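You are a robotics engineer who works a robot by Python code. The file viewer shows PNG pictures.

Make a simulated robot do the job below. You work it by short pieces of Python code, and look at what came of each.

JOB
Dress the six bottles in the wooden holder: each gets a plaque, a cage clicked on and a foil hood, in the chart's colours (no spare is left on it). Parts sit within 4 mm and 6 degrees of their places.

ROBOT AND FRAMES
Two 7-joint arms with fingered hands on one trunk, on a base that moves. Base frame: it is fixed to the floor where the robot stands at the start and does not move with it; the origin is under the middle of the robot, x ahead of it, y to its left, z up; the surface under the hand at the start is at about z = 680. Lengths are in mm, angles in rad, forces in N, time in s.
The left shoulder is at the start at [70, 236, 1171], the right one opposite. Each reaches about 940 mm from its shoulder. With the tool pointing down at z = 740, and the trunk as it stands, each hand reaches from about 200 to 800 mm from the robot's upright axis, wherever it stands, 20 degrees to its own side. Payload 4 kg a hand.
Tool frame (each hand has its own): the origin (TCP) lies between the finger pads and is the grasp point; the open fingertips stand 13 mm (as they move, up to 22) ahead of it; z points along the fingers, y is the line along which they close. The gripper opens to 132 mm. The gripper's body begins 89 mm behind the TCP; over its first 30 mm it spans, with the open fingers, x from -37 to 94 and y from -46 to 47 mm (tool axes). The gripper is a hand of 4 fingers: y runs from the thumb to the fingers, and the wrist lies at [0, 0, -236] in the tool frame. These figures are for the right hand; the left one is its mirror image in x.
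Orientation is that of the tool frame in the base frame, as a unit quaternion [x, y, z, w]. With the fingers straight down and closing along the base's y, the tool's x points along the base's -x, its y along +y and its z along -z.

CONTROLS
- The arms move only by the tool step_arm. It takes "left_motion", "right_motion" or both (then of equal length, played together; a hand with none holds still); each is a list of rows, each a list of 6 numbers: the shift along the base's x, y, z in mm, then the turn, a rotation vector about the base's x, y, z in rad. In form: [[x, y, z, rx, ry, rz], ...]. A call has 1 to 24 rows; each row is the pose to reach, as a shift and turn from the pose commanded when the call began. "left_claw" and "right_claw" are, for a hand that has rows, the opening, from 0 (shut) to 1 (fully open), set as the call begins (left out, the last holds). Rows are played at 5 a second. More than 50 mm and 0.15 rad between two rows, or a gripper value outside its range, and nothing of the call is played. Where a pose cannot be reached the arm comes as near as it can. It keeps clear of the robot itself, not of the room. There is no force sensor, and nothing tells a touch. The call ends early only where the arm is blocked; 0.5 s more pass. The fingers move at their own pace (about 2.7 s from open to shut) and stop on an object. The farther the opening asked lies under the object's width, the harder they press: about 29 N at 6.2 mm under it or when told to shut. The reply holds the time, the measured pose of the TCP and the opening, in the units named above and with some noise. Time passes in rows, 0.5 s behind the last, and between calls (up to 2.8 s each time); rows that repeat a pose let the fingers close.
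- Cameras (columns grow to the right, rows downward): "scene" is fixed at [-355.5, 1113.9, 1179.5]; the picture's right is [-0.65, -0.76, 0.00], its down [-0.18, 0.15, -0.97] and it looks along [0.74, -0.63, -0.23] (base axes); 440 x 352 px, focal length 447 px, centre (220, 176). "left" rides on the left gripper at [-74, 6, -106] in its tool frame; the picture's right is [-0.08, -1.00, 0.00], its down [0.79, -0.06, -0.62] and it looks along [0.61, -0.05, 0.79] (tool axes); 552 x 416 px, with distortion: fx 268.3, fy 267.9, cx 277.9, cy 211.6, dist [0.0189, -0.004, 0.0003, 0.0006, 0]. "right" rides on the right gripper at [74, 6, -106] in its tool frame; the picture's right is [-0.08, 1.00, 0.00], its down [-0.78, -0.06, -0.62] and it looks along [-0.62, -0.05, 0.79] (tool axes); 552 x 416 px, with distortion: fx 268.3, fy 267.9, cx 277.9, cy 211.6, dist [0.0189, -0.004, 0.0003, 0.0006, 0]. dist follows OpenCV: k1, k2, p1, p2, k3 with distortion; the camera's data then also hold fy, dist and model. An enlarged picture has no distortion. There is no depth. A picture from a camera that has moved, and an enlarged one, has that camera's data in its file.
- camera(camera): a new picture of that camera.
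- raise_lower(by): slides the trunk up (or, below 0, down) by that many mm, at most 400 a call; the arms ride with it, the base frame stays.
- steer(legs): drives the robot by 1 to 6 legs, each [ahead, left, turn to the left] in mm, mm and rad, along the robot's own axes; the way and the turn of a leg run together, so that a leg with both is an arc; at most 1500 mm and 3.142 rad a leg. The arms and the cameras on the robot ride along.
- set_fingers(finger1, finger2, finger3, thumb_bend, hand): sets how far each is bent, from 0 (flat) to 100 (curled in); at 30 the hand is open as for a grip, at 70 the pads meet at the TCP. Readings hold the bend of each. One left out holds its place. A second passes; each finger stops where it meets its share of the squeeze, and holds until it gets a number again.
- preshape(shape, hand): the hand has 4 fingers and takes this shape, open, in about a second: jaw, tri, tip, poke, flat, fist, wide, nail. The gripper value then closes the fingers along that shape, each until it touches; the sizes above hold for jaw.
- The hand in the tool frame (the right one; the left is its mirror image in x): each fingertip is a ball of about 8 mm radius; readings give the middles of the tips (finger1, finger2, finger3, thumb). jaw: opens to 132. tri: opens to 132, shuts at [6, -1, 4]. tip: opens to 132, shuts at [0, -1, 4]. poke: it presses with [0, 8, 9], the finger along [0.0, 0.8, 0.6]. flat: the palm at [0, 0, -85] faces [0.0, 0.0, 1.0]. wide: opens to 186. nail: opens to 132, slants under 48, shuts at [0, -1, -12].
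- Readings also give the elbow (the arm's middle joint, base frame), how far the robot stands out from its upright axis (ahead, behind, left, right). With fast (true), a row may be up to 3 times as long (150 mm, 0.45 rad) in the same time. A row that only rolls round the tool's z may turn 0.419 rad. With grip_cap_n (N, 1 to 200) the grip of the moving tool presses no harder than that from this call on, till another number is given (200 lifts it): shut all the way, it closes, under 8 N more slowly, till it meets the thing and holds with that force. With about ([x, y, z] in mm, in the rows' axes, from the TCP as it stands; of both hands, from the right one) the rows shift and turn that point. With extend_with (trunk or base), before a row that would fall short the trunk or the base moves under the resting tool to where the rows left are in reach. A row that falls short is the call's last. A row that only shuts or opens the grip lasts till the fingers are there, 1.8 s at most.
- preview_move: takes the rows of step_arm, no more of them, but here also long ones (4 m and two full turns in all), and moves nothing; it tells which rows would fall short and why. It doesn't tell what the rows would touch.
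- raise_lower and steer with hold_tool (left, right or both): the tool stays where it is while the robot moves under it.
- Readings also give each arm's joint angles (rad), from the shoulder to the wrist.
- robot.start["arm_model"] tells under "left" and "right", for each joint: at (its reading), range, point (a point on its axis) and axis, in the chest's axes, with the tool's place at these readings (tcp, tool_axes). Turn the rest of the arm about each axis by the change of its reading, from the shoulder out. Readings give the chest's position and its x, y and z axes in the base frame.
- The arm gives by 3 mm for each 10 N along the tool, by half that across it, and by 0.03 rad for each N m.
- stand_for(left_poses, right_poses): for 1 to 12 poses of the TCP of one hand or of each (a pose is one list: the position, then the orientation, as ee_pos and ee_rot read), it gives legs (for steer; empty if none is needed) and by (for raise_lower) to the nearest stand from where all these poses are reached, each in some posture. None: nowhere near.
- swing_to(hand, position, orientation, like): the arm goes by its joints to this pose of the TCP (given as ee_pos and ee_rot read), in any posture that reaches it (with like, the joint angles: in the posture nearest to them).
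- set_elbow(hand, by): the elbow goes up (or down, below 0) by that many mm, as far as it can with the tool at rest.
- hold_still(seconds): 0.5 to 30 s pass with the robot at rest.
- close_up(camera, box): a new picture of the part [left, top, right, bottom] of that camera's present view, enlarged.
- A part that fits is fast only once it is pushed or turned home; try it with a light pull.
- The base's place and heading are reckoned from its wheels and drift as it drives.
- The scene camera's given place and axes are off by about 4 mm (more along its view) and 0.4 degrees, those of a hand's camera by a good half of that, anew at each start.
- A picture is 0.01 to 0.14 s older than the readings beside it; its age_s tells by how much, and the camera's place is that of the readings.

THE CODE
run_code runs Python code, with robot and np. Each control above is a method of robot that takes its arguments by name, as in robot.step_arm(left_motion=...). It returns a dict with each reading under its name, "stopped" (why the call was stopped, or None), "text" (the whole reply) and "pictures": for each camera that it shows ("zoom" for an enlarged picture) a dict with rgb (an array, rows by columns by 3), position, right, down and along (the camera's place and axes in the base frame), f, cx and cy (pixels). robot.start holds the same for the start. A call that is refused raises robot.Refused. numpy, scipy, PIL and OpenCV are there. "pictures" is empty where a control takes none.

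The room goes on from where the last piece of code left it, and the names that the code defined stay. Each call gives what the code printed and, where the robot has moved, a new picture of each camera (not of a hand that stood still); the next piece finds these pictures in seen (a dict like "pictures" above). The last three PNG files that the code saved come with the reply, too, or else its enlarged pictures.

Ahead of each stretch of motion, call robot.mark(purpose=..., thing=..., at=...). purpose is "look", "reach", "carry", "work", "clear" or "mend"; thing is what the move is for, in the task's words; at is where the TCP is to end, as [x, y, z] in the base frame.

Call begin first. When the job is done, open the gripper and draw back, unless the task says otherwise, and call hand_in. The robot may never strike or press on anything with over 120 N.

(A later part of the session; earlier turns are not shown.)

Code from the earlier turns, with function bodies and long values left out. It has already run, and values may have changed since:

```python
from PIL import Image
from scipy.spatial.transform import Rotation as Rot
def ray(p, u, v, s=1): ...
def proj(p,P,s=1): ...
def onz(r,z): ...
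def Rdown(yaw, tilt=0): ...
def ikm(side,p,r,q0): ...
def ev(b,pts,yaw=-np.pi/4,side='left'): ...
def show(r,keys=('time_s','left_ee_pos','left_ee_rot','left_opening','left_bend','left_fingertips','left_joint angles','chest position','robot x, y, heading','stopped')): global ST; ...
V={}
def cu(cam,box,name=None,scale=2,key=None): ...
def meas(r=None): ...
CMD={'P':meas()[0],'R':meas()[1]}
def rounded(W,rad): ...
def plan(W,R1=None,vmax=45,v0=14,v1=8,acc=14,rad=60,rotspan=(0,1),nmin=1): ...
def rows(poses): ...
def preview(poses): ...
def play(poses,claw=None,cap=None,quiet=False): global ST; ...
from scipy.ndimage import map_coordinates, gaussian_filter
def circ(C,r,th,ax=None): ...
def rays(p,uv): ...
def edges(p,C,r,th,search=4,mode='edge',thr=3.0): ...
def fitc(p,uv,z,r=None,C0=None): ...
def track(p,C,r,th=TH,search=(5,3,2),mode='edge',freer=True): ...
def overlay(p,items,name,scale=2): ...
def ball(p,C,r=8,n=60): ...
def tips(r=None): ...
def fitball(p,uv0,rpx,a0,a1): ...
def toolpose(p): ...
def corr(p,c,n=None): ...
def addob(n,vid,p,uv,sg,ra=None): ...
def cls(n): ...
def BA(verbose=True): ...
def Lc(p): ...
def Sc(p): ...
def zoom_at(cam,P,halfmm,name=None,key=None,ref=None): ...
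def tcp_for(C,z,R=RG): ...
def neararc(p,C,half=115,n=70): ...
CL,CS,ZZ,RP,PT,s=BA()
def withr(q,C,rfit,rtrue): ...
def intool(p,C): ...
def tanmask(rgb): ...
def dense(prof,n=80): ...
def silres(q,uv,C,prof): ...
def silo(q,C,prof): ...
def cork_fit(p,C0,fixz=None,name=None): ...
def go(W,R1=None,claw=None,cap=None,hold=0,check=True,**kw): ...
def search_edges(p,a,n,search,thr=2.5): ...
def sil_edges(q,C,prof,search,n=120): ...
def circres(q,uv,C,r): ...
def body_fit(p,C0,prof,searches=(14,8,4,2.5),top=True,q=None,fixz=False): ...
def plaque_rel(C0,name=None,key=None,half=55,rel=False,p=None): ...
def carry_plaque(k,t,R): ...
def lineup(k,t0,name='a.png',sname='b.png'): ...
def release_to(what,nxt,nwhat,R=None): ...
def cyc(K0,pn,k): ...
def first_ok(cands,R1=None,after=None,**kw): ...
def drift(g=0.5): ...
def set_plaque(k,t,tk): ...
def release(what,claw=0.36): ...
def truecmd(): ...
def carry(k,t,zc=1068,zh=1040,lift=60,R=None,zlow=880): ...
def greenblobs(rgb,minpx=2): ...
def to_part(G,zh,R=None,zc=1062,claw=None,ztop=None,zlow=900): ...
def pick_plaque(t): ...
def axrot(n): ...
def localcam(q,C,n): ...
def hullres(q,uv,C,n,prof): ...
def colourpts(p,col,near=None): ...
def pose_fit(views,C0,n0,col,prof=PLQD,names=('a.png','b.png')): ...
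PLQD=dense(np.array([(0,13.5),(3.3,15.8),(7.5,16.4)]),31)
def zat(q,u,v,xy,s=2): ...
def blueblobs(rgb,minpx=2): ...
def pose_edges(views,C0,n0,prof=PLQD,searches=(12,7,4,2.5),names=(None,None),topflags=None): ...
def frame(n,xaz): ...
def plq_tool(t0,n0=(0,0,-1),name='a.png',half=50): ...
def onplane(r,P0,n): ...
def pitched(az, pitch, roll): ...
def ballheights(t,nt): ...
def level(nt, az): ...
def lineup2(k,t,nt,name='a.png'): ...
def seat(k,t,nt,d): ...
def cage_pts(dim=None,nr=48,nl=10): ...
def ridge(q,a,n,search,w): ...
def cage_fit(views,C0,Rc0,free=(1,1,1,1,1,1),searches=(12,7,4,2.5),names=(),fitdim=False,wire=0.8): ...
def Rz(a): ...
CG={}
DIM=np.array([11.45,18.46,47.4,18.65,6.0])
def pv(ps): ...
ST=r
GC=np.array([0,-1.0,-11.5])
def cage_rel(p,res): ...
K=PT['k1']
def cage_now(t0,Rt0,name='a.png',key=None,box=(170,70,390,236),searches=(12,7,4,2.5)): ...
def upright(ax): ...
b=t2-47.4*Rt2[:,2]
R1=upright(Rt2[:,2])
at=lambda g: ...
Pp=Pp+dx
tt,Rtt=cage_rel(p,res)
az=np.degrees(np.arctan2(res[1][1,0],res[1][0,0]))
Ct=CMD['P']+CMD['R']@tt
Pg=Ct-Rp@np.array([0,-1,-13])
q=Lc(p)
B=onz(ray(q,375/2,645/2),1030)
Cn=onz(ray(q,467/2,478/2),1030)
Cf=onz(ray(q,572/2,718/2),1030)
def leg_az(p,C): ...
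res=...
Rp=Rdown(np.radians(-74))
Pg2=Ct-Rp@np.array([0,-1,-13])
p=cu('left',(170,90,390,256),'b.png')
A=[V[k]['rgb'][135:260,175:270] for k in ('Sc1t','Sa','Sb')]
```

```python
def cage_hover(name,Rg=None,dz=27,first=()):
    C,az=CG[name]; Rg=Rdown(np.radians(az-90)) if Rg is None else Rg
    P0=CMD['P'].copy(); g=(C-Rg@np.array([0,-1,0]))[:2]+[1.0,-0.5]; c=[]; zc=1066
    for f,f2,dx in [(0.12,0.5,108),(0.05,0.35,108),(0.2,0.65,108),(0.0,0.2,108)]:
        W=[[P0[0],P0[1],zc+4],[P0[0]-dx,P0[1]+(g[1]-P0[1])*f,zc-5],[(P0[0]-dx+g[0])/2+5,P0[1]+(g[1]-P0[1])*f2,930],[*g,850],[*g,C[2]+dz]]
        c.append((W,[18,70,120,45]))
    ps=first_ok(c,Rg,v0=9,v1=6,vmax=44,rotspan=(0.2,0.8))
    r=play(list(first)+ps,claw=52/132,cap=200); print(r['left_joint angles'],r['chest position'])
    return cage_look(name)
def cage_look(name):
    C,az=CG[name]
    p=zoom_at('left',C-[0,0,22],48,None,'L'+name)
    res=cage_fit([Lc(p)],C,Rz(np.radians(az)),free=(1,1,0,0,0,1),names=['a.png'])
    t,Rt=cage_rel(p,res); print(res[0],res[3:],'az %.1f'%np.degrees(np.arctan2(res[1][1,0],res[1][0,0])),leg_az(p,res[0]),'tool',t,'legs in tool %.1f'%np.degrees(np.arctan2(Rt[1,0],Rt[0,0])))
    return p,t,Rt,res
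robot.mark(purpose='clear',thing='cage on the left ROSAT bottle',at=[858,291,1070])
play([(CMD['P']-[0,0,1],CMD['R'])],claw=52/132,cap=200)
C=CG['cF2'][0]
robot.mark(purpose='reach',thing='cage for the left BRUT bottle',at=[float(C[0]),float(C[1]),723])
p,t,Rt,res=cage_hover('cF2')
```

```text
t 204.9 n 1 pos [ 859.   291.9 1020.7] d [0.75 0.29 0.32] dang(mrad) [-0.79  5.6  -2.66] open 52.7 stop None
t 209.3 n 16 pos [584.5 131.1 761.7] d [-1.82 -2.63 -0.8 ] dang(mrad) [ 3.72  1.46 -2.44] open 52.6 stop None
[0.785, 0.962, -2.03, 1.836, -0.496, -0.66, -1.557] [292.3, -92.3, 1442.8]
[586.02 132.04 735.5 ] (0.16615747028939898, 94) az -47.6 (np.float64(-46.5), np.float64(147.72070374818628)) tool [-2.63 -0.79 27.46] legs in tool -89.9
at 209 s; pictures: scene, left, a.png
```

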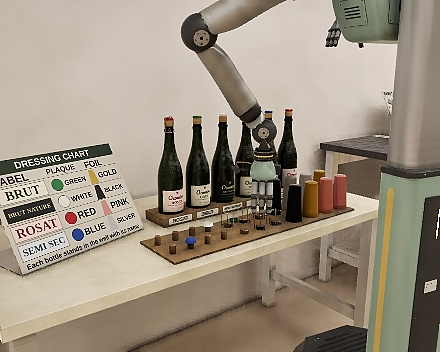

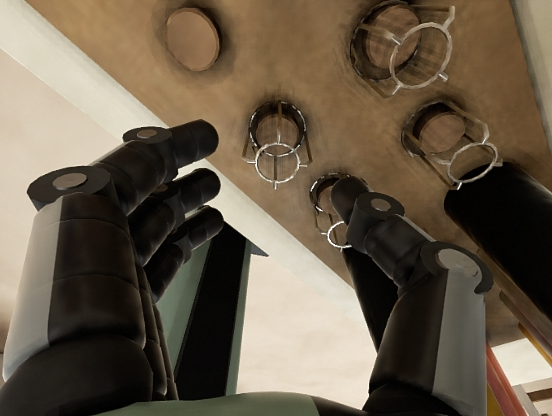

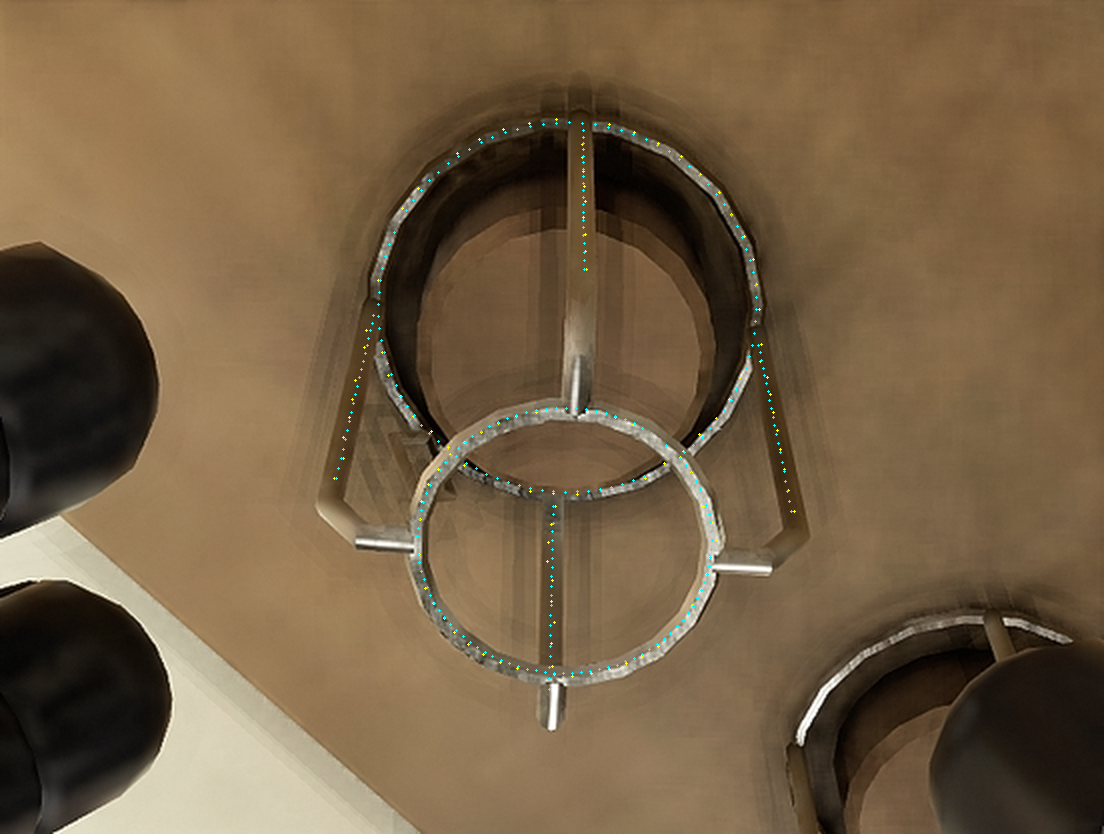

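```python
def cage_look(name,nm='a.png'):
    C,az=CG[name]
    p=zoom_at('left',C-[0,0,22],48,None,'L'+name)
    res=cage_fit([Lc(p)],C,Rz(np.radians(az)),free=(1,1,1,0,0,1),names=[nm])
    t,Rt=cage_rel(p,res); print(res[0],res[3:],'az %.1f'%np.degrees(np.arctan2(res[1][1,0],res[1][0,0])),leg_az(p,res[0]),'tool',t,'legs in tool %.1f'%np.degrees(np.arctan2(Rt[1,0],Rt[0,0])),'P',toolpose(p)[0],'cmd',CMD['P'])
    return p,t,Rt,res
p,t,Rt,res=cage_look('cF2')
p,t,Rt,res=cage_look('cF2','b.png')
r_=cage_fit([Lc(V['Lc1'])],CG['cF1'][0],Rz(np.radians(-47)),free=(1,1,1,0,0,1)); print(r_[0],cage_rel(V['Lc1'],r_)[0],r_[3:])
r_=cage_fit([Lc(p)],res[0],res[1],free=(1,1,0,0,0,1),fitdim=True); print(r_[0],r_[2],r_[3:])
```

```text
[586.43 132.54 736.94] (0.07200941252728334, 112) az -47.6 (np.float64(-46.5), np.float64(160.07895737070208)) tool [-3.27 -0.69 26.02] legs in tool -89.9 P [583.55 130.72 762.95] cmd [586.32 133.73 762.5 ]
[586.42 132.54 736.92] (0.07460571023845594, 110) az -47.6 (np.float64(-46.5), np.float64(158.9003060957588)) tool [-3.26 -0.69 26.04] legs in tool -89.9 P [583.55 130.72 762.95] cmd [586.32 133.73 762.5 ]
[587.93 199.39 735.76] [-0.67 -1.49 27.38] (0.08179536087667222, 118)
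[586.4  132.52 736.92] [11.4  18.53 47.5  18.66  6.  ] (0.07923286468948679, 110)
at 209 s; pictures: a.png, b.png
```

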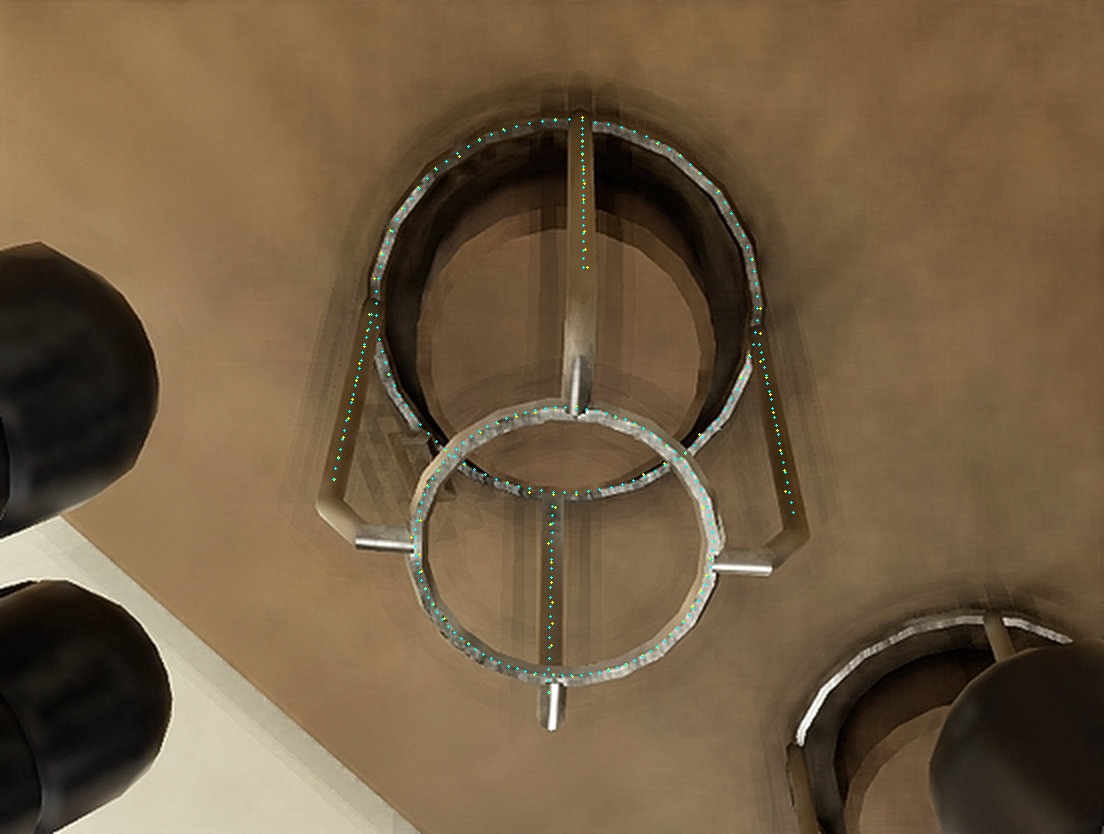

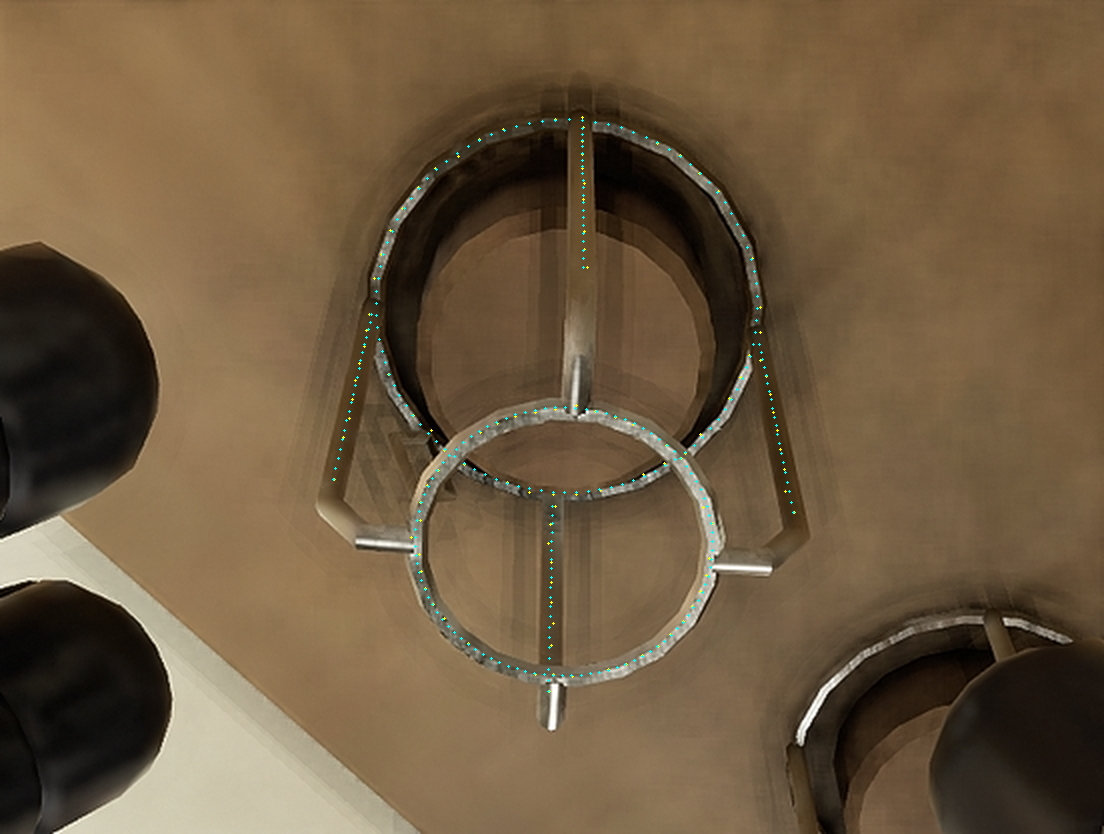

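```python
def cage_down(res,claw=46/132):
    C=res[0].copy(); C[2]=735.5; az=np.degrees(np.arctan2(res[1][1,0],res[1][0,0]))
    azh=np.degrees(np.arctan2(CMD['R'][1,0],CMD['R'][0,0])); azh+=(az-azh+45)%90-45; Rg=Rdown(np.radians(azh))
    tgt=C-Rg@GC; go([np.r_[tgt[:2],tgt[2]+14],tgt],Rg,v0=9,v1=3,acc=4,vmax=12,rad=8,claw=claw,cap=200,rotspan=(0,0.6))
    p=cu('left',(170,90,390,256),None); r_=cage_fit([Lc(p)],C,res[1],free=(1,1,1,0,0,1),searches=(14,8,4,2.5),names=['a.png'])
    t,Rt=cage_rel(p,r_); print(r_[0],r_[3:],'tool',t,'legs %.1f'%np.degrees(np.arctan2(Rt[1,0],Rt[0,0]))); return p,t,Rt,r_
p,t,Rt,res=cage_down(res)
```

```text
t 210.5 n 5 pos [585.  134.1 723.9] d [-0.74  0.83 -0.1 ] dang(mrad) [3.73 1.45 2.3 ] open 46.7 stop None
[585.32 132.31 735.81] (0.07683532723479664, 117) tool [ -0.42  -1.36 -10.36] legs -89.7
at 211 s; pictures: scene, left, a.png
```

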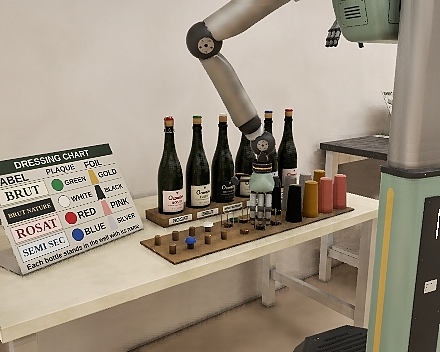

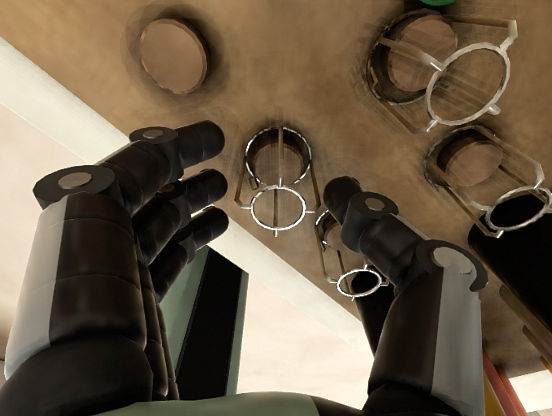

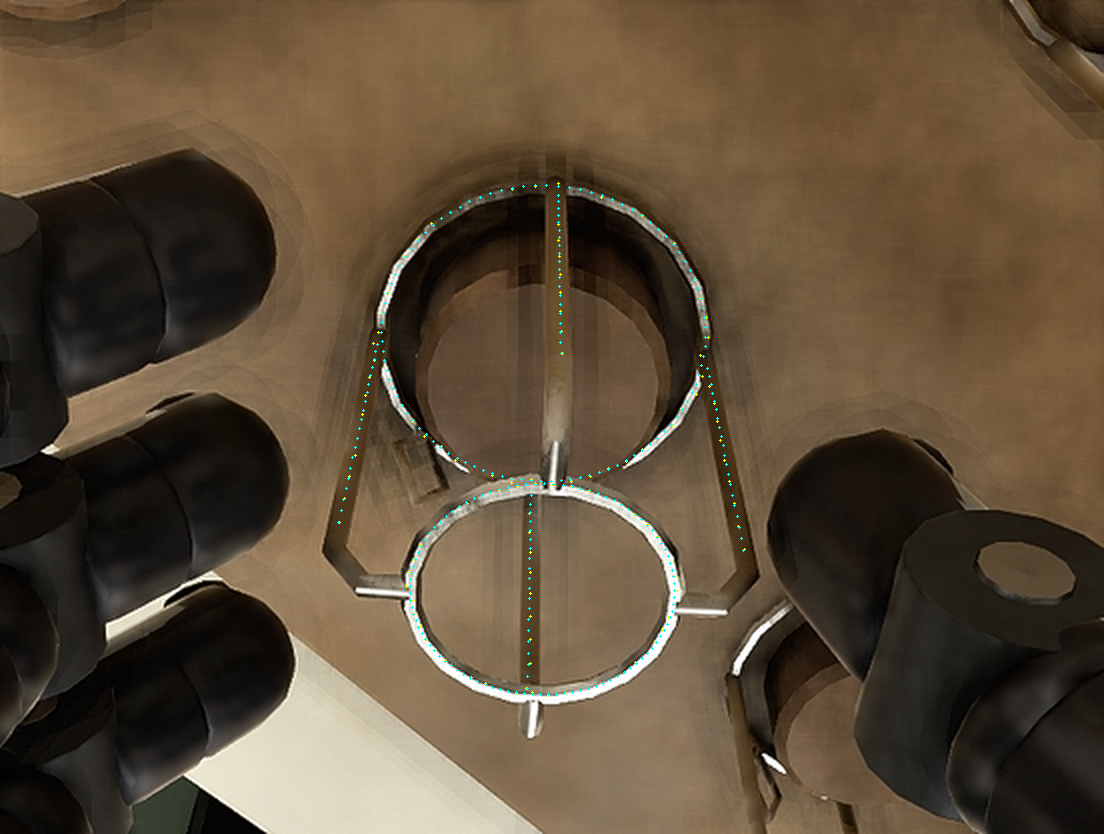

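```python
def cage_take(k,t,Rt,what,R=None):
    global K
    K=PT[k]
    play([(CMD['P'].copy(),CMD['R'].copy())],claw=0,cap=7); show(ST,('left_fingertips',))
    p,t,Rt,res=cage_now(t,Rt,'c.png',box=(170,90,390,256))
    assert abs(np.degrees(np.arctan2(Rt[1,0],Rt[0,0]))%90-45)>37 and np.abs(Rt[:2,2]).max()<0.08 and abs(t[0])<3
    robot.mark(purpose='carry',thing=what,at=[float(K[0]),float(K[1]),1018])
    r=carry(k,t,zc=1082,zh=1073,lift=70,R=R); show(r,('left_opening','left_fingertips'))
    return cage_aim(k,t,Rt)
def cage_aim(k,t,Rt):
    p,t,Rt,res=cage_now(t,Rt,None); q=Lc(p); K=PT[k]
    Cp,u,e=body_fit(p,K+[0,0,1.4],PLQD,fixz=True); tp=intool(p,Cp); print('plaque',Cp,tp,'e %.2f'%e,'P',toolpose(p)[0],'cmd',CMD['P'])
    overlay(p,[(u,(255,255,0)),(silo(q,Cp,PLQD),(0,255,255)),(proj(q,res[0]+cage_pts(DIM,96,20)[0]@res[1].T),(255,0,255))],'a.png')
    s=zoom_at('scene',K+[0,0,10],45,'b.png',key='Saim')
    return t,Rt,tp,Cp
t,Rt,tp,Cp=cage_take('k2',t,Rt,'cage for the left BRUT bottle')
```

```text
t 211.6 n 1 pos [585.2 134.  724.2] d [-0.54  0.73  0.2 ] dang(mrad) [3.73 1.45 2.3 ] open 33.7 stop None
left_fingertips [[-23.4, 19.3, 5.0], [-0.1, 25.7, 5.6], [23.5, 18.3, 5.4], [0.1, -30.2, 3.3]]
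cage top [585.17 132.18 736.54] e 0.09 n 106 tool [ -0.2   -1.06 -10.89] bottom [-0.07 -1.19 36.51] axis mrad [-2.82  2.76] legs -89.9
t 215.4 n 16 pos [ 852.5  180.9 1072.8] d [-0.64  1.86 -0.2 ] dang(mrad) [1.86 0.72 2.3 ] open 24.6 stop None
[1.749, 1.136, -1.983, 1.805, -1.309, 0.01, -1.499] [293.8, -91.4, 1443.4]
left_opening 24.6
left_fingertips [[-22.9, 6.3, 5.9], [0.1, 24.8, 5.5], [23.1, 7.4, 4.0], [-1.0, -27.9, 3.1]]
cage top [ 853.77  180.63 1084.34] e 0.08 n 99 tool [ -0.48  -0.94 -10.7 ] bottom [-0.22 -2.14 36.68] axis mrad [-5.6  25.34] legs -87.4
plaque [ 852.54  179.81 1028.4 ] [ 1.09 -0.72 45.24] e 0.15 P [ 852.8   181.01 1073.64] cmd [ 853.14  179.04 1073.  ]
at 215 s; pictures: scene, left, c.png, a.png, b.png
```

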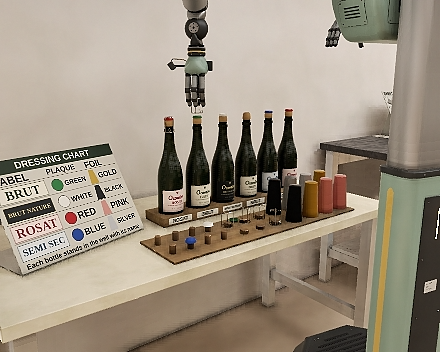

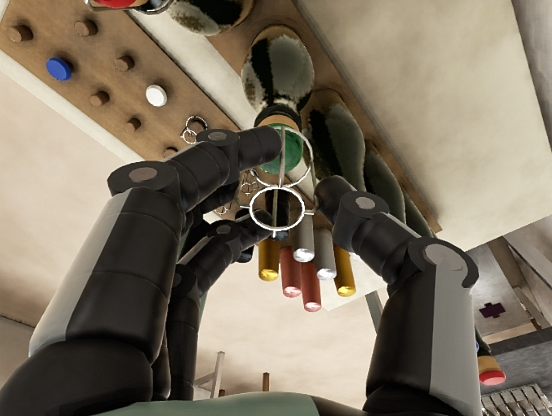

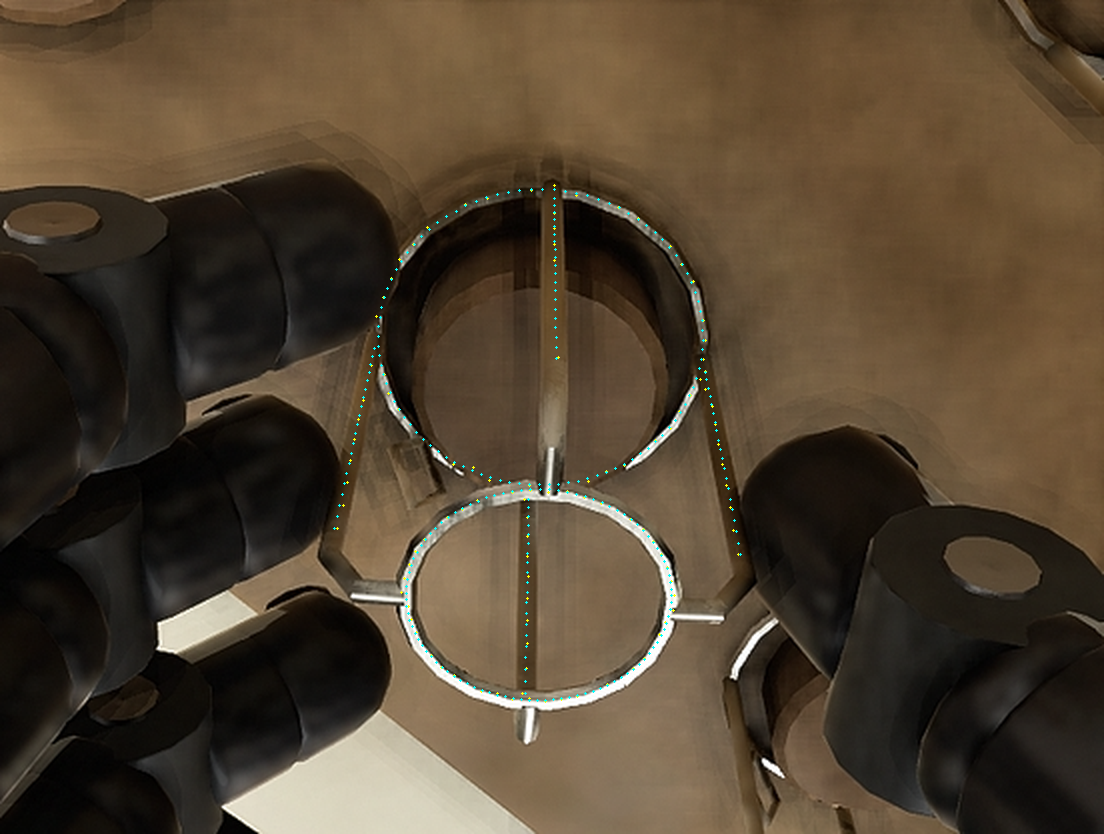

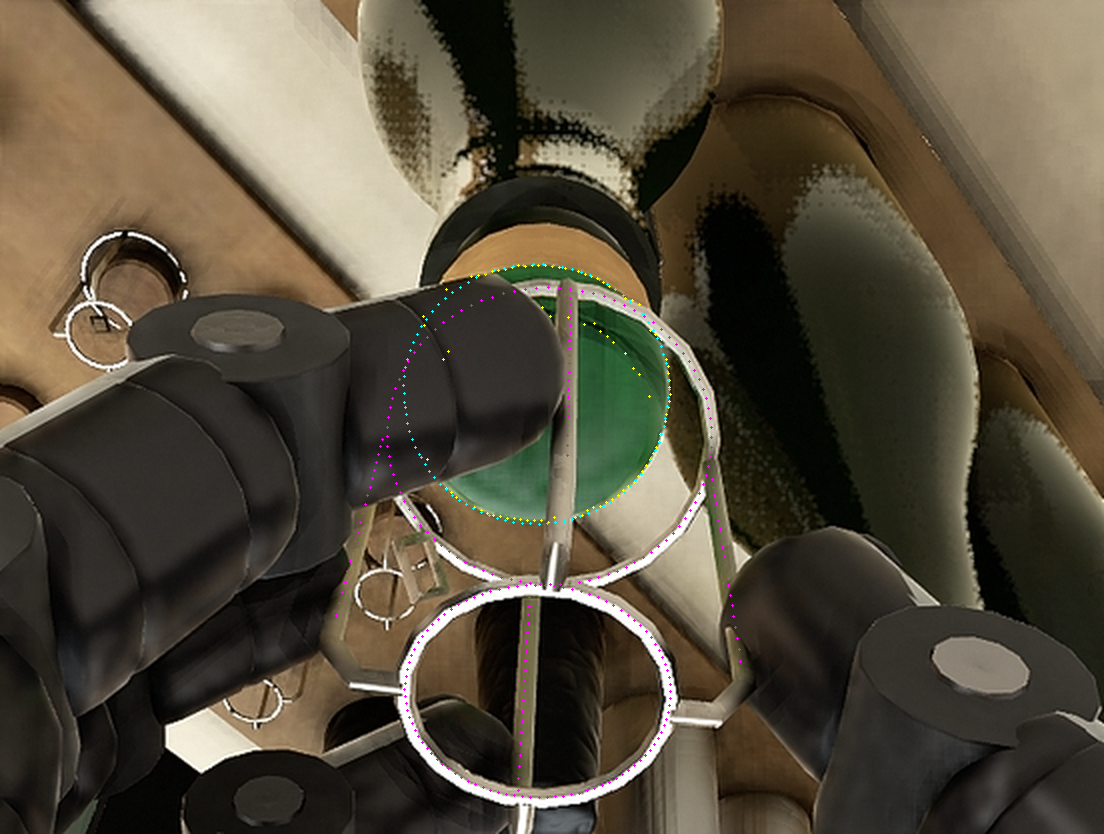

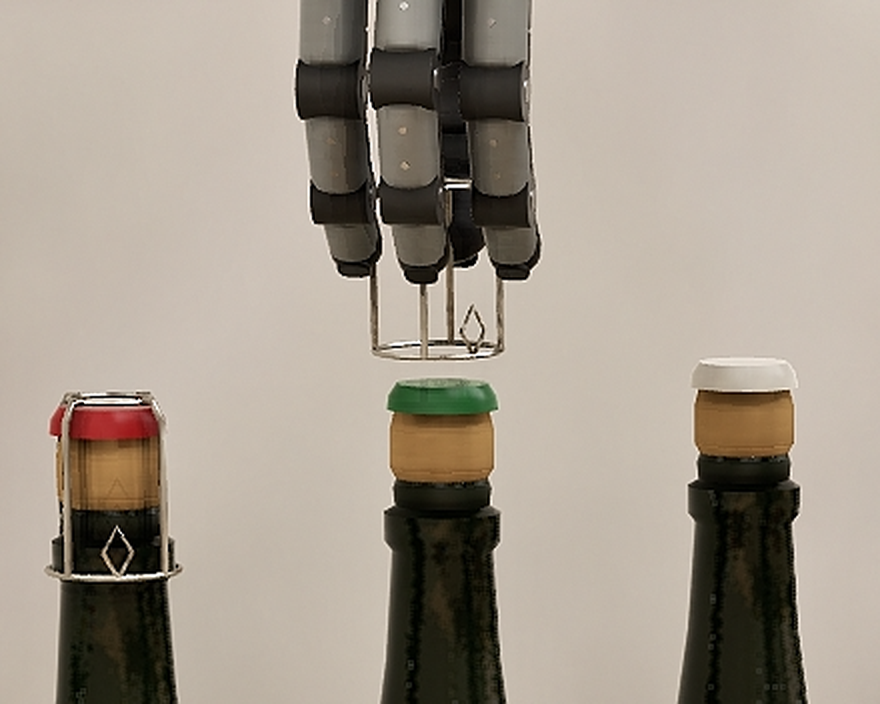

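```python
def cage_half(t,Rt,tp,Cp):
    global Pp,R1,b,at
    b=t-47.4*Rt[:,2]; Pp=0.3*(CMD['P']+CMD['R']@tp)+0.7*Cp; R1=upright(Rt[:,2]); at=lambda g:Pp+[0,0,g]-R1@b
    play([(at(g),R1) for g in (6,3,-1,-5,-10,-16,-22)])
    p=cu('left',(170,90,390,256),None); P,R=toolpose(p); q=Lc(p)
    Cp2,u,e=body_fit(p,np.r_[Cp[:2],1028.4],PLQD,fixz=True); tp2=intool(p,Cp2)
    ax=t+(tp2[2]-t[2])/Rt[2,2]*Rt[:,2]; print('plaque',Cp2,tp2,'e %.2f'%e,'off the cage axis (tool)',tp2-ax,'P',P,'cmd',CMD['P'])
    overlay(p,[(u,(255,255,0)),(silo(q,Cp2,PLQD),(0,255,255)),(proj(q,P+R@t+cage_pts(DIM,96,20)[0]@(R@Rt).T),(255,0,255))],'a.png')
    s=zoom_at('scene',K+[0,0,-10],45,'b.png',key='Shalf')
    return tp2-ax
d=cage_half(t,Rt,tp,Cp)
```

```text
t 217.2 n 7 pos [ 852.4  180.  1042.1] d [ 0.9   0.19 -0.83] dang(mrad) [2.18 0.89 0.43] open 24.6 stop None
plaque [ 851.81  179.28 1028.4 ] [-0.52 -1.22 14.58] e 0.09 off the cage axis (tool) [-0.18  0.36  0.  ] P [ 850.83  179.48 1043.  ] cmd [ 851.5   179.81 1042.93]
at 217 s; pictures: scene, left, a.png, b.png
```

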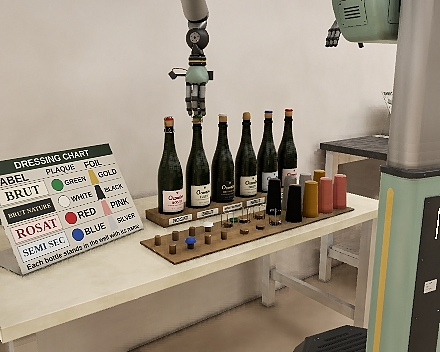

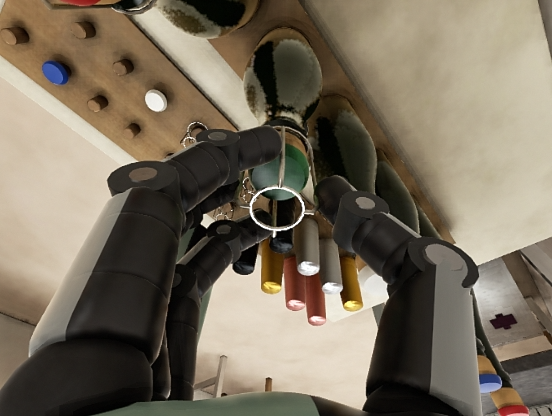

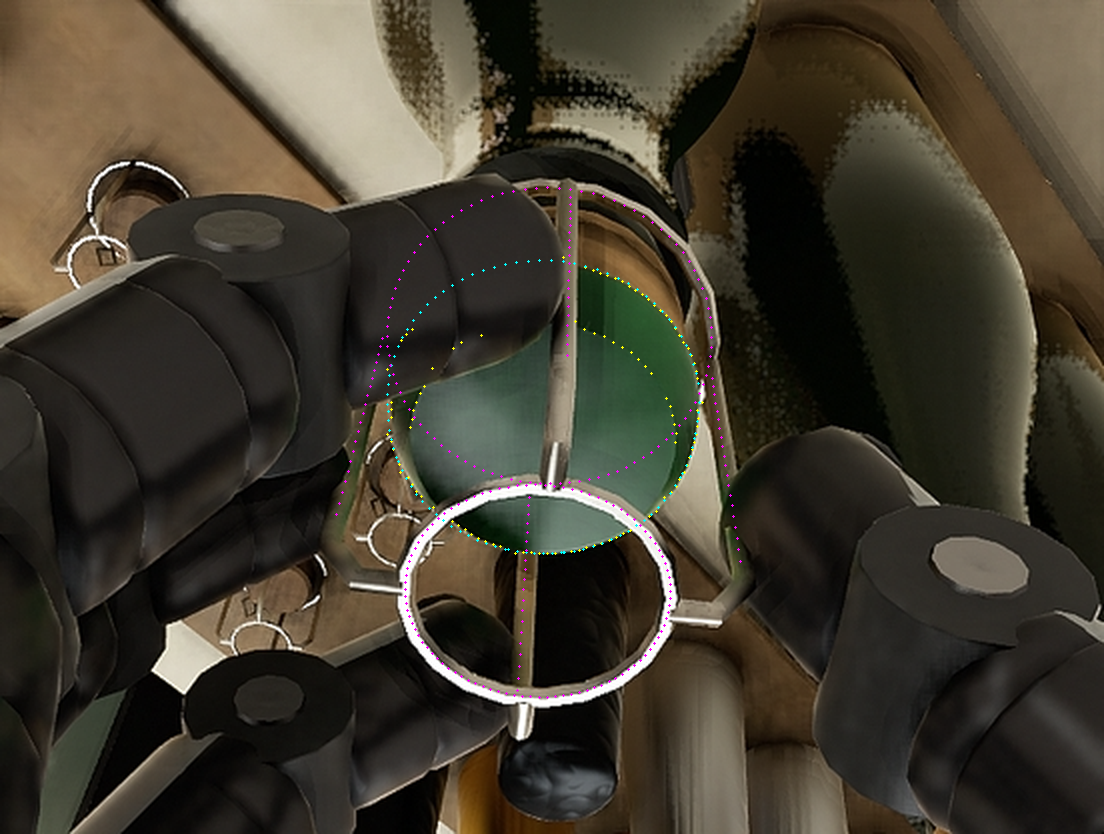

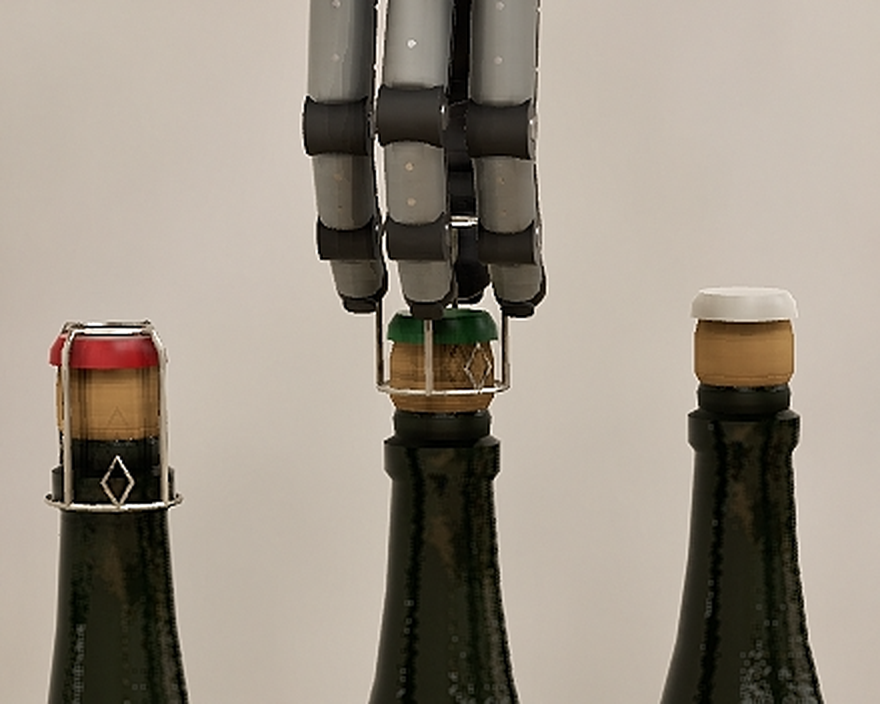

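```python
def cage_seat(d):
    global Pp,Rv
    Pp=Pp+0.7*(CMD['R']@np.r_[d[:2],0])*[1,1,0]
    play([(at(g),R1) for g in (-27,-33,-38,-42,-44.5)])
    s=zoom_at('scene',K+[0,0,-10],45,None,key='S0')
    play([(at(-44.5),R1)],claw=46/132,cap=200); show(ST,('left_fingertips',))
    Rv=Rdown(np.arctan2(R1[1,0],R1[0,0])); xy=(Pp-Rv@np.array([0,-1,0]))[:2]; P0=CMD['P'].copy()
    play([(P0+[0,0,7],R1),(np.r_[(xy+P0[:2])/2,1040],R1),(np.r_[xy,1049],Rv),(np.r_[xy,1051],Rv)])
    return cage_on('S1')
def cage_on(key):
    p=cu('left',(170,70,390,236),None); s=zoom_at('scene',K+[0,0,-10],45,None,key=key)
    az0=np.degrees(np.arctan2(CMD['R'][1,0],CMD['R'][0,0])); C=np.r_[Pp[:2],1031]
    res=cage_fit([Lc(p)],C,Rz(np.radians(az0)),searches=(12,7,4))
    az,sc=leg_az(p,res[0]); res=cage_fit([Lc(p)],res[0],Rz(np.radians(az)),searches=(7,4,2.5),names=['a.png']); az,sc=leg_az(p,res[0])
    t,Rt=cage_rel(p,res); print('cage on the bottle',res[0],res[3:],'axis',res[1][:2,2]*1000,'legs',az,sc,'hand',az0,'tool',t,'P',toolpose(p)[0],'cmd',CMD['P'])
    return res[0],t,az
def strip(keys,name='c.png'):
    A=[V[k]['rgb'][135:260,175:270] for k in keys]; Image.fromarray(np.concatenate(A,1)).resize((95*4*len(A),125*4),Image.LANCZOS).save(name)
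Cc,tt,az=cage_seat(d); strip(['Shalf','S0','S1'])
```

```text
t 218.7 n 5 pos [ 851.8  181.5 1020.8] d [0.38 1.42 0.37] dang(mrad) [2.18 0.89 0.43] open 24.6 stop None
t 220.4 n 1 pos [ 851.8  181.6 1021. ] d [0.38 1.52 0.57] dang(mrad) [2.18 0.89 0.43] open 49.6 stop None
left_fingertips [[-23.8, 31.3, 4.5], [0.3, 32.2, 5.4], [23.3, 30.7, 5.2], [0.3, -35.8, 2.6]]
t 222.1 n 4 pos [ 851.6  181.2 1049.3] d [-0.27  0.99 -1.7 ] dang(mrad) [-1.86 -0.72  2.37] open 46.3 stop None
cage on the bottle [ 852.12  178.96 1029.81] (0.10917126793607551, 86) axis [ 6.83 -0.6 ] legs -48.0 170.59445581027012 hand -137.57555942365727 tool [-0.14 -1.94 19.32] P [ 850.71  180.3  1049.13] cmd [ 851.87  180.21 1051.  ]
at 222 s; pictures: scene, left, a.png, c.png
```

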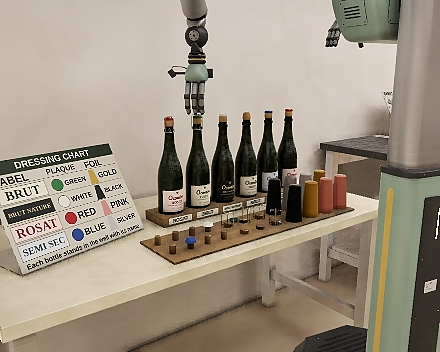

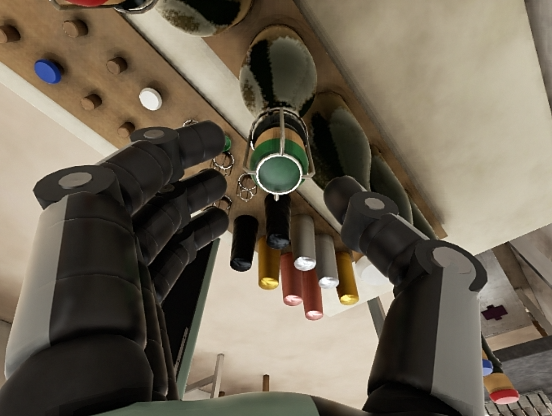

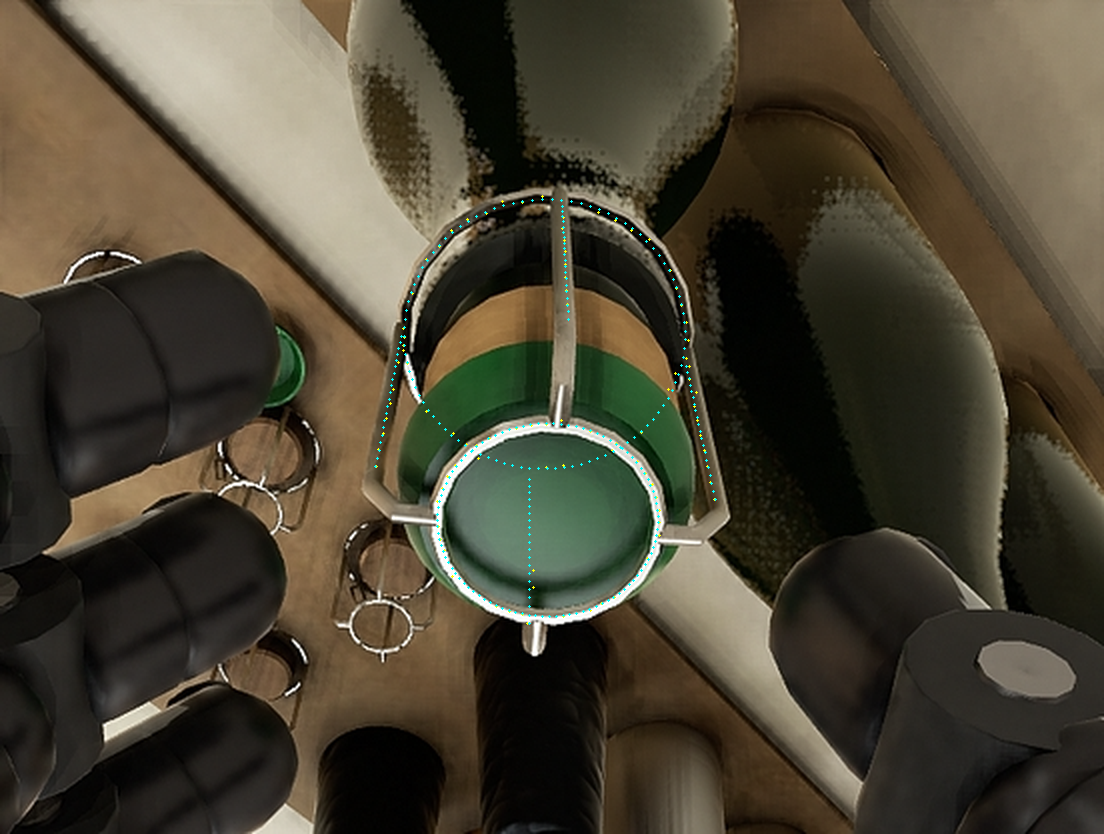

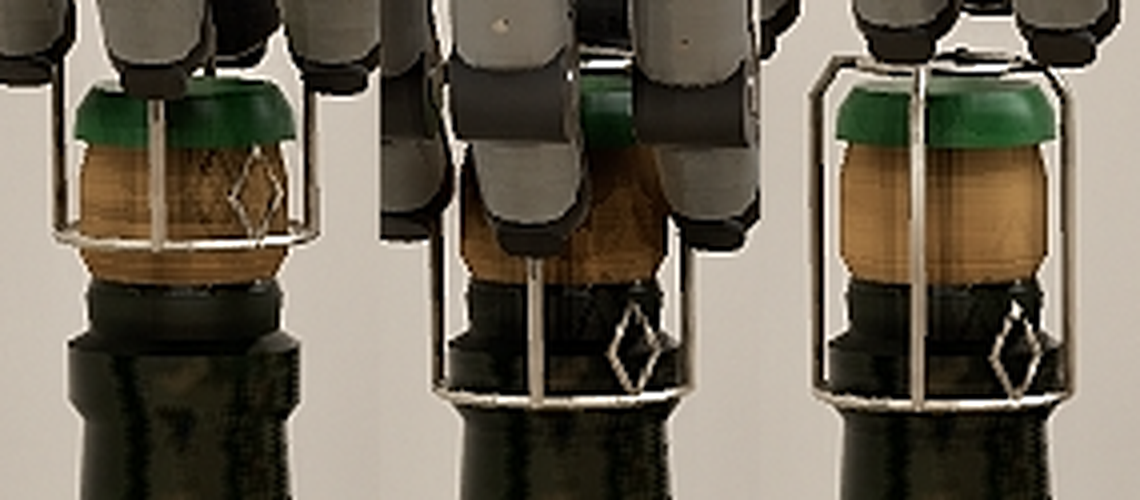

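```python
def cage_click(what,Cc,tt,az,zp=1035.5):
    global Pg,Rp
    Ct=0.5*(CMD['P']+CMD['R']@tt)+0.5*Cc; xy=(Ct-Rv@np.array([0,-1,0]))[:2]
    robot.mark(purpose='work',thing='click the cage onto '+what,at=[float(xy[0]),float(xy[1]),zp])
    play([(np.r_[xy,z],Rv) for z in [1051,1051,1050,1047,1043,1039,zp+1,zp]],claw=4/132,cap=200); show(ST,('left_fingertips',))
    zoom_at('scene',K+[0,0,-10],45,None,key='S2')
    azh=np.degrees(np.arctan2(Rv[1,0],Rv[0,0])); azh+=(az-azh+45)%90-45; Rp=Rdown(np.radians(azh)); Pg=np.r_[(Ct-Rp@np.array([0,-1,0]))[:2],1017]
    robot.mark(purpose='work',thing='light pull on the cage of '+what,at=[float(Pg[0]),float(Pg[1]),1022.])
    Rm=lambda f:Rot.from_rotvec(Rot.from_matrix(Rp@Rv.T).as_rotvec()*f).as_matrix()@Rv
    play([(np.r_[xy,1043],Rv),(np.r_[xy,1048],Rv)])
    zoom_at('scene',K+[0,0,-10],45,None,key='S3')
    play([(np.r_[xy,1049],Rm(.2)),(np.r_[xy,1049],Rm(.4)),(np.r_[xy,1047],Rm(.6)),(np.r_[Pg[:2],1041],Rm(.8)),(np.r_[Pg[:2],1031],Rp),(np.r_[Pg[:2],1022],Rp),(Pg,Rp)],claw=45/132,cap=200)
    play([(Pg,Rp)],claw=30/132,cap=7); show(ST,('left_fingertips',))
    play([(Pg+[0,0,z],Rp) for z in (2.5,5)]); show(ST,('left_fingertips',))
    zoom_at('scene',K+[0,0,-10],45,None,key='S4'); p=cu('left',(170,90,390,256),'a.png'); print(toolpose(p)[0],CMD['P'])
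    strip(['S1','S3','S4'])
cage_click('the left BRUT bottle',Cc,tt,az)
```

```text
t 225.8 n 8 pos [ 852.8  176.8 1043.8] d [ 0.77 -2.85  8.3 ] dang(mrad) [-7.15 -9.21  0.51] open 5.0 stop None
left_fingertips [[-23.7, 9.1, 5.2], [0.7, 10.2, 4.8], [22.9, 10.3, 5.6], [-0.1, -9.3, 1.9]]
t 226.7 n 2 pos [ 850.3  180.4 1048.9] d [-1.73  0.75  0.9 ] dang(mrad) [-1.14 -2.59  0.51] open 1.3 stop None
t 228.6 n 7 pos [ 852.4  181.2 1017.6] d [0.37 1.55 0.6 ] dang(mrad) [ 0.    0.   -0.99] open 44.8 stop None
t 229.9 n 1 pos [ 851.8  179.9 1018.3] d [-0.23  0.25  1.3 ] dang(mrad) [ 0.    0.   -0.99] open 34.2 stop None
left_fingertips [[-23.1, 21.7, 4.4], [-0.7, 26.4, 4.7], [22.6, 21.9, 4.3], [0.3, -25.2, 2.1]]
t 230.8 n 2 pos [ 851.6  179.2 1020.6] d [-0.43 -0.45 -1.4 ] dang(mrad) [ 1.15  2.58 -0.99] open 31.3 stop None
left_fingertips [[-23.5, 20.2, 4.1], [-0.1, 26.5, 5.6], [23.1, 20.8, 4.1], [0.0, -25.5, 4.1]]
[ 850.01  179.61 1021.01] [ 852.03  179.65 1022.  ]
at 231 s; pictures: scene, left, a.png, c.png
```

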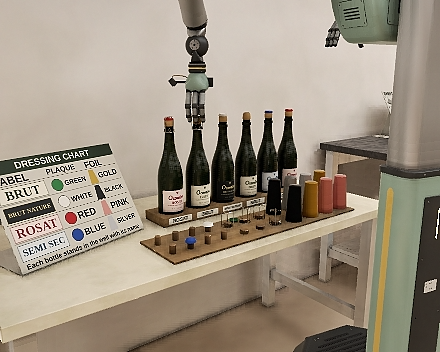

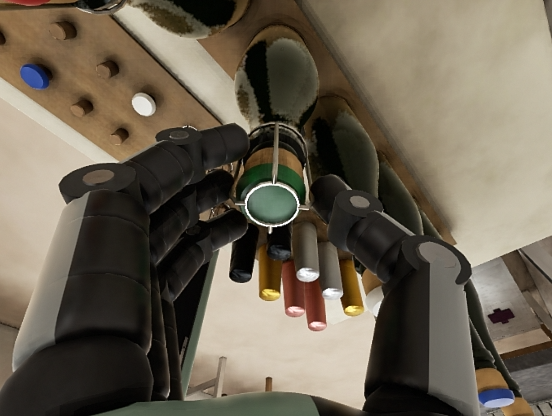

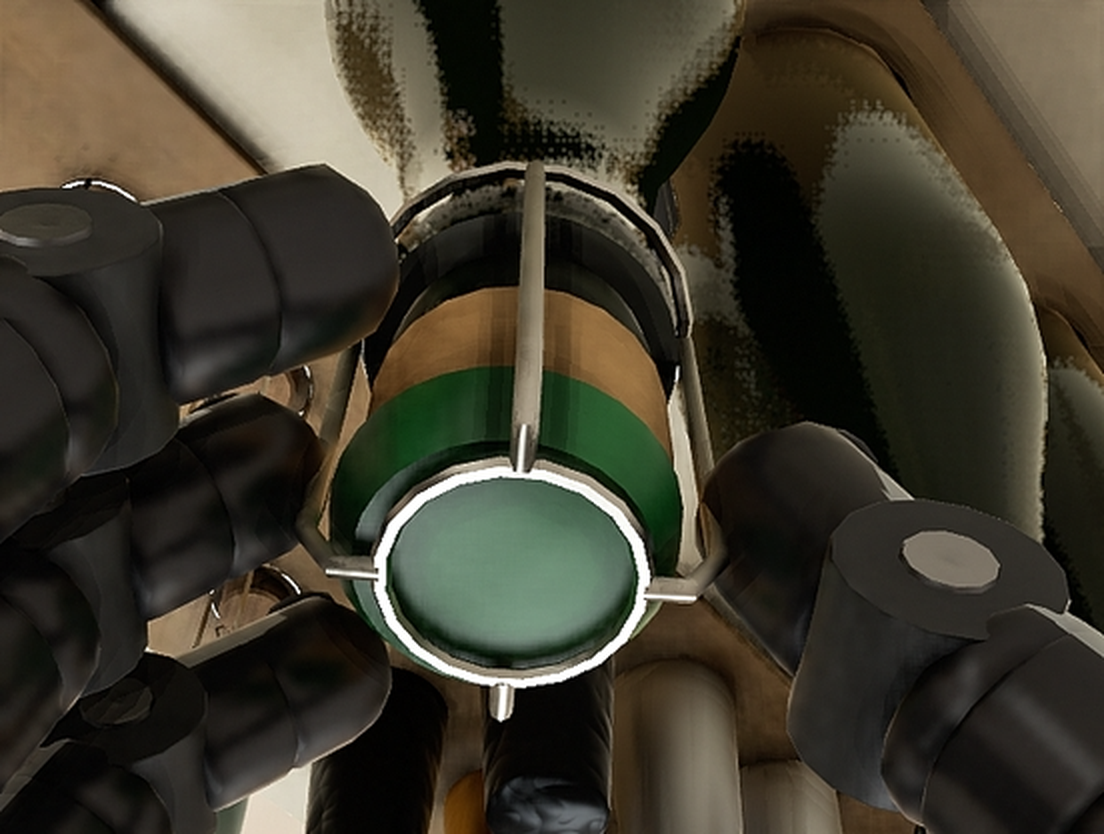

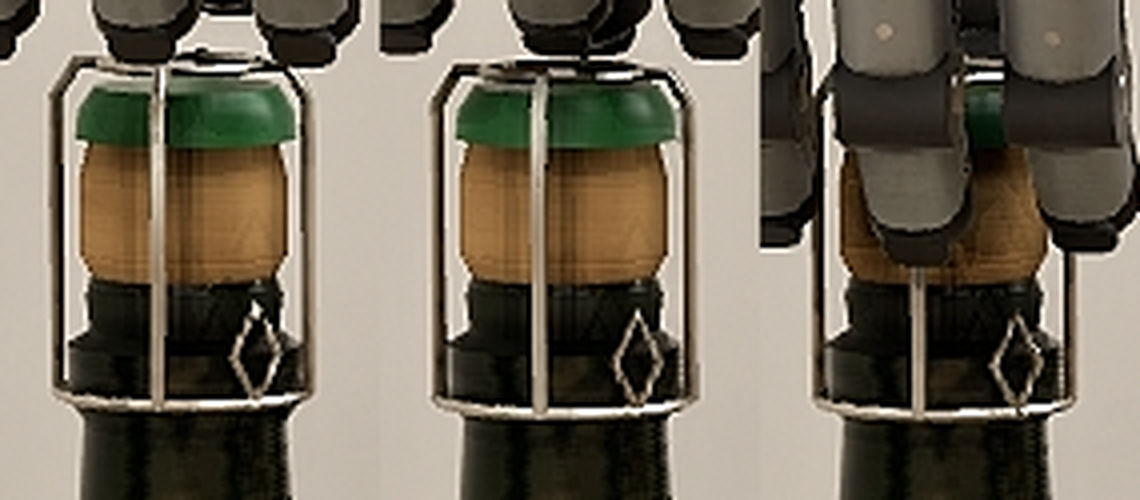

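```python
def cage_next(name,done,what,Rg=None):
    robot.mark(purpose='clear',thing='cage on '+done,at=[float(K[0]),float(K[1]),1070])
    play([(CMD['P']-[0,0,1],CMD['R'])],claw=52/132,cap=200)
    C=CG[name][0]
    robot.mark(purpose='reach',thing='cage for '+what,at=[float(C[0]),float(C[1]),723])
    return cage_hover(name,Rg)
p,t,Rt,res=cage_next('cF3','the left BRUT bottle','the BRUT NATURE bottle')
Image.fromarray(robot.camera(camera='left')['pictures']['left']['rgb']).resize((1104,832),Image.LANCZOS).save('b.png')
```

```text
t 232.3 n 1 pos [ 851.4  180.1 1021.5] d [-0.63  0.45  0.5 ] dang(mrad) [ 0.    0.   -0.99] open 52.7 stop None
t 236.1 n 15 pos [584.1  63.3 761.9] d [ 0.28 -2.43 -0.6 ] dang(mrad) [ 1.86  0.73 -6.05] open 52.2 stop None
[0.92, 0.737, -2.169, 1.815, -0.579, -0.679, -1.286] [293.8, -91.5, 1444.1]
[584.83  65.04 735.83] (0.0770123377618146, 104) az -47.4 (np.float64(-46.5), np.float64(157.73648686615465)) tool [-1.36  0.91 26.2 ] legs in tool -90.2 P [584.43  63.37 762.03] cmd [583.82  65.73 762.5 ]
at 236 s; pictures: scene, left, a.png, b.png
```

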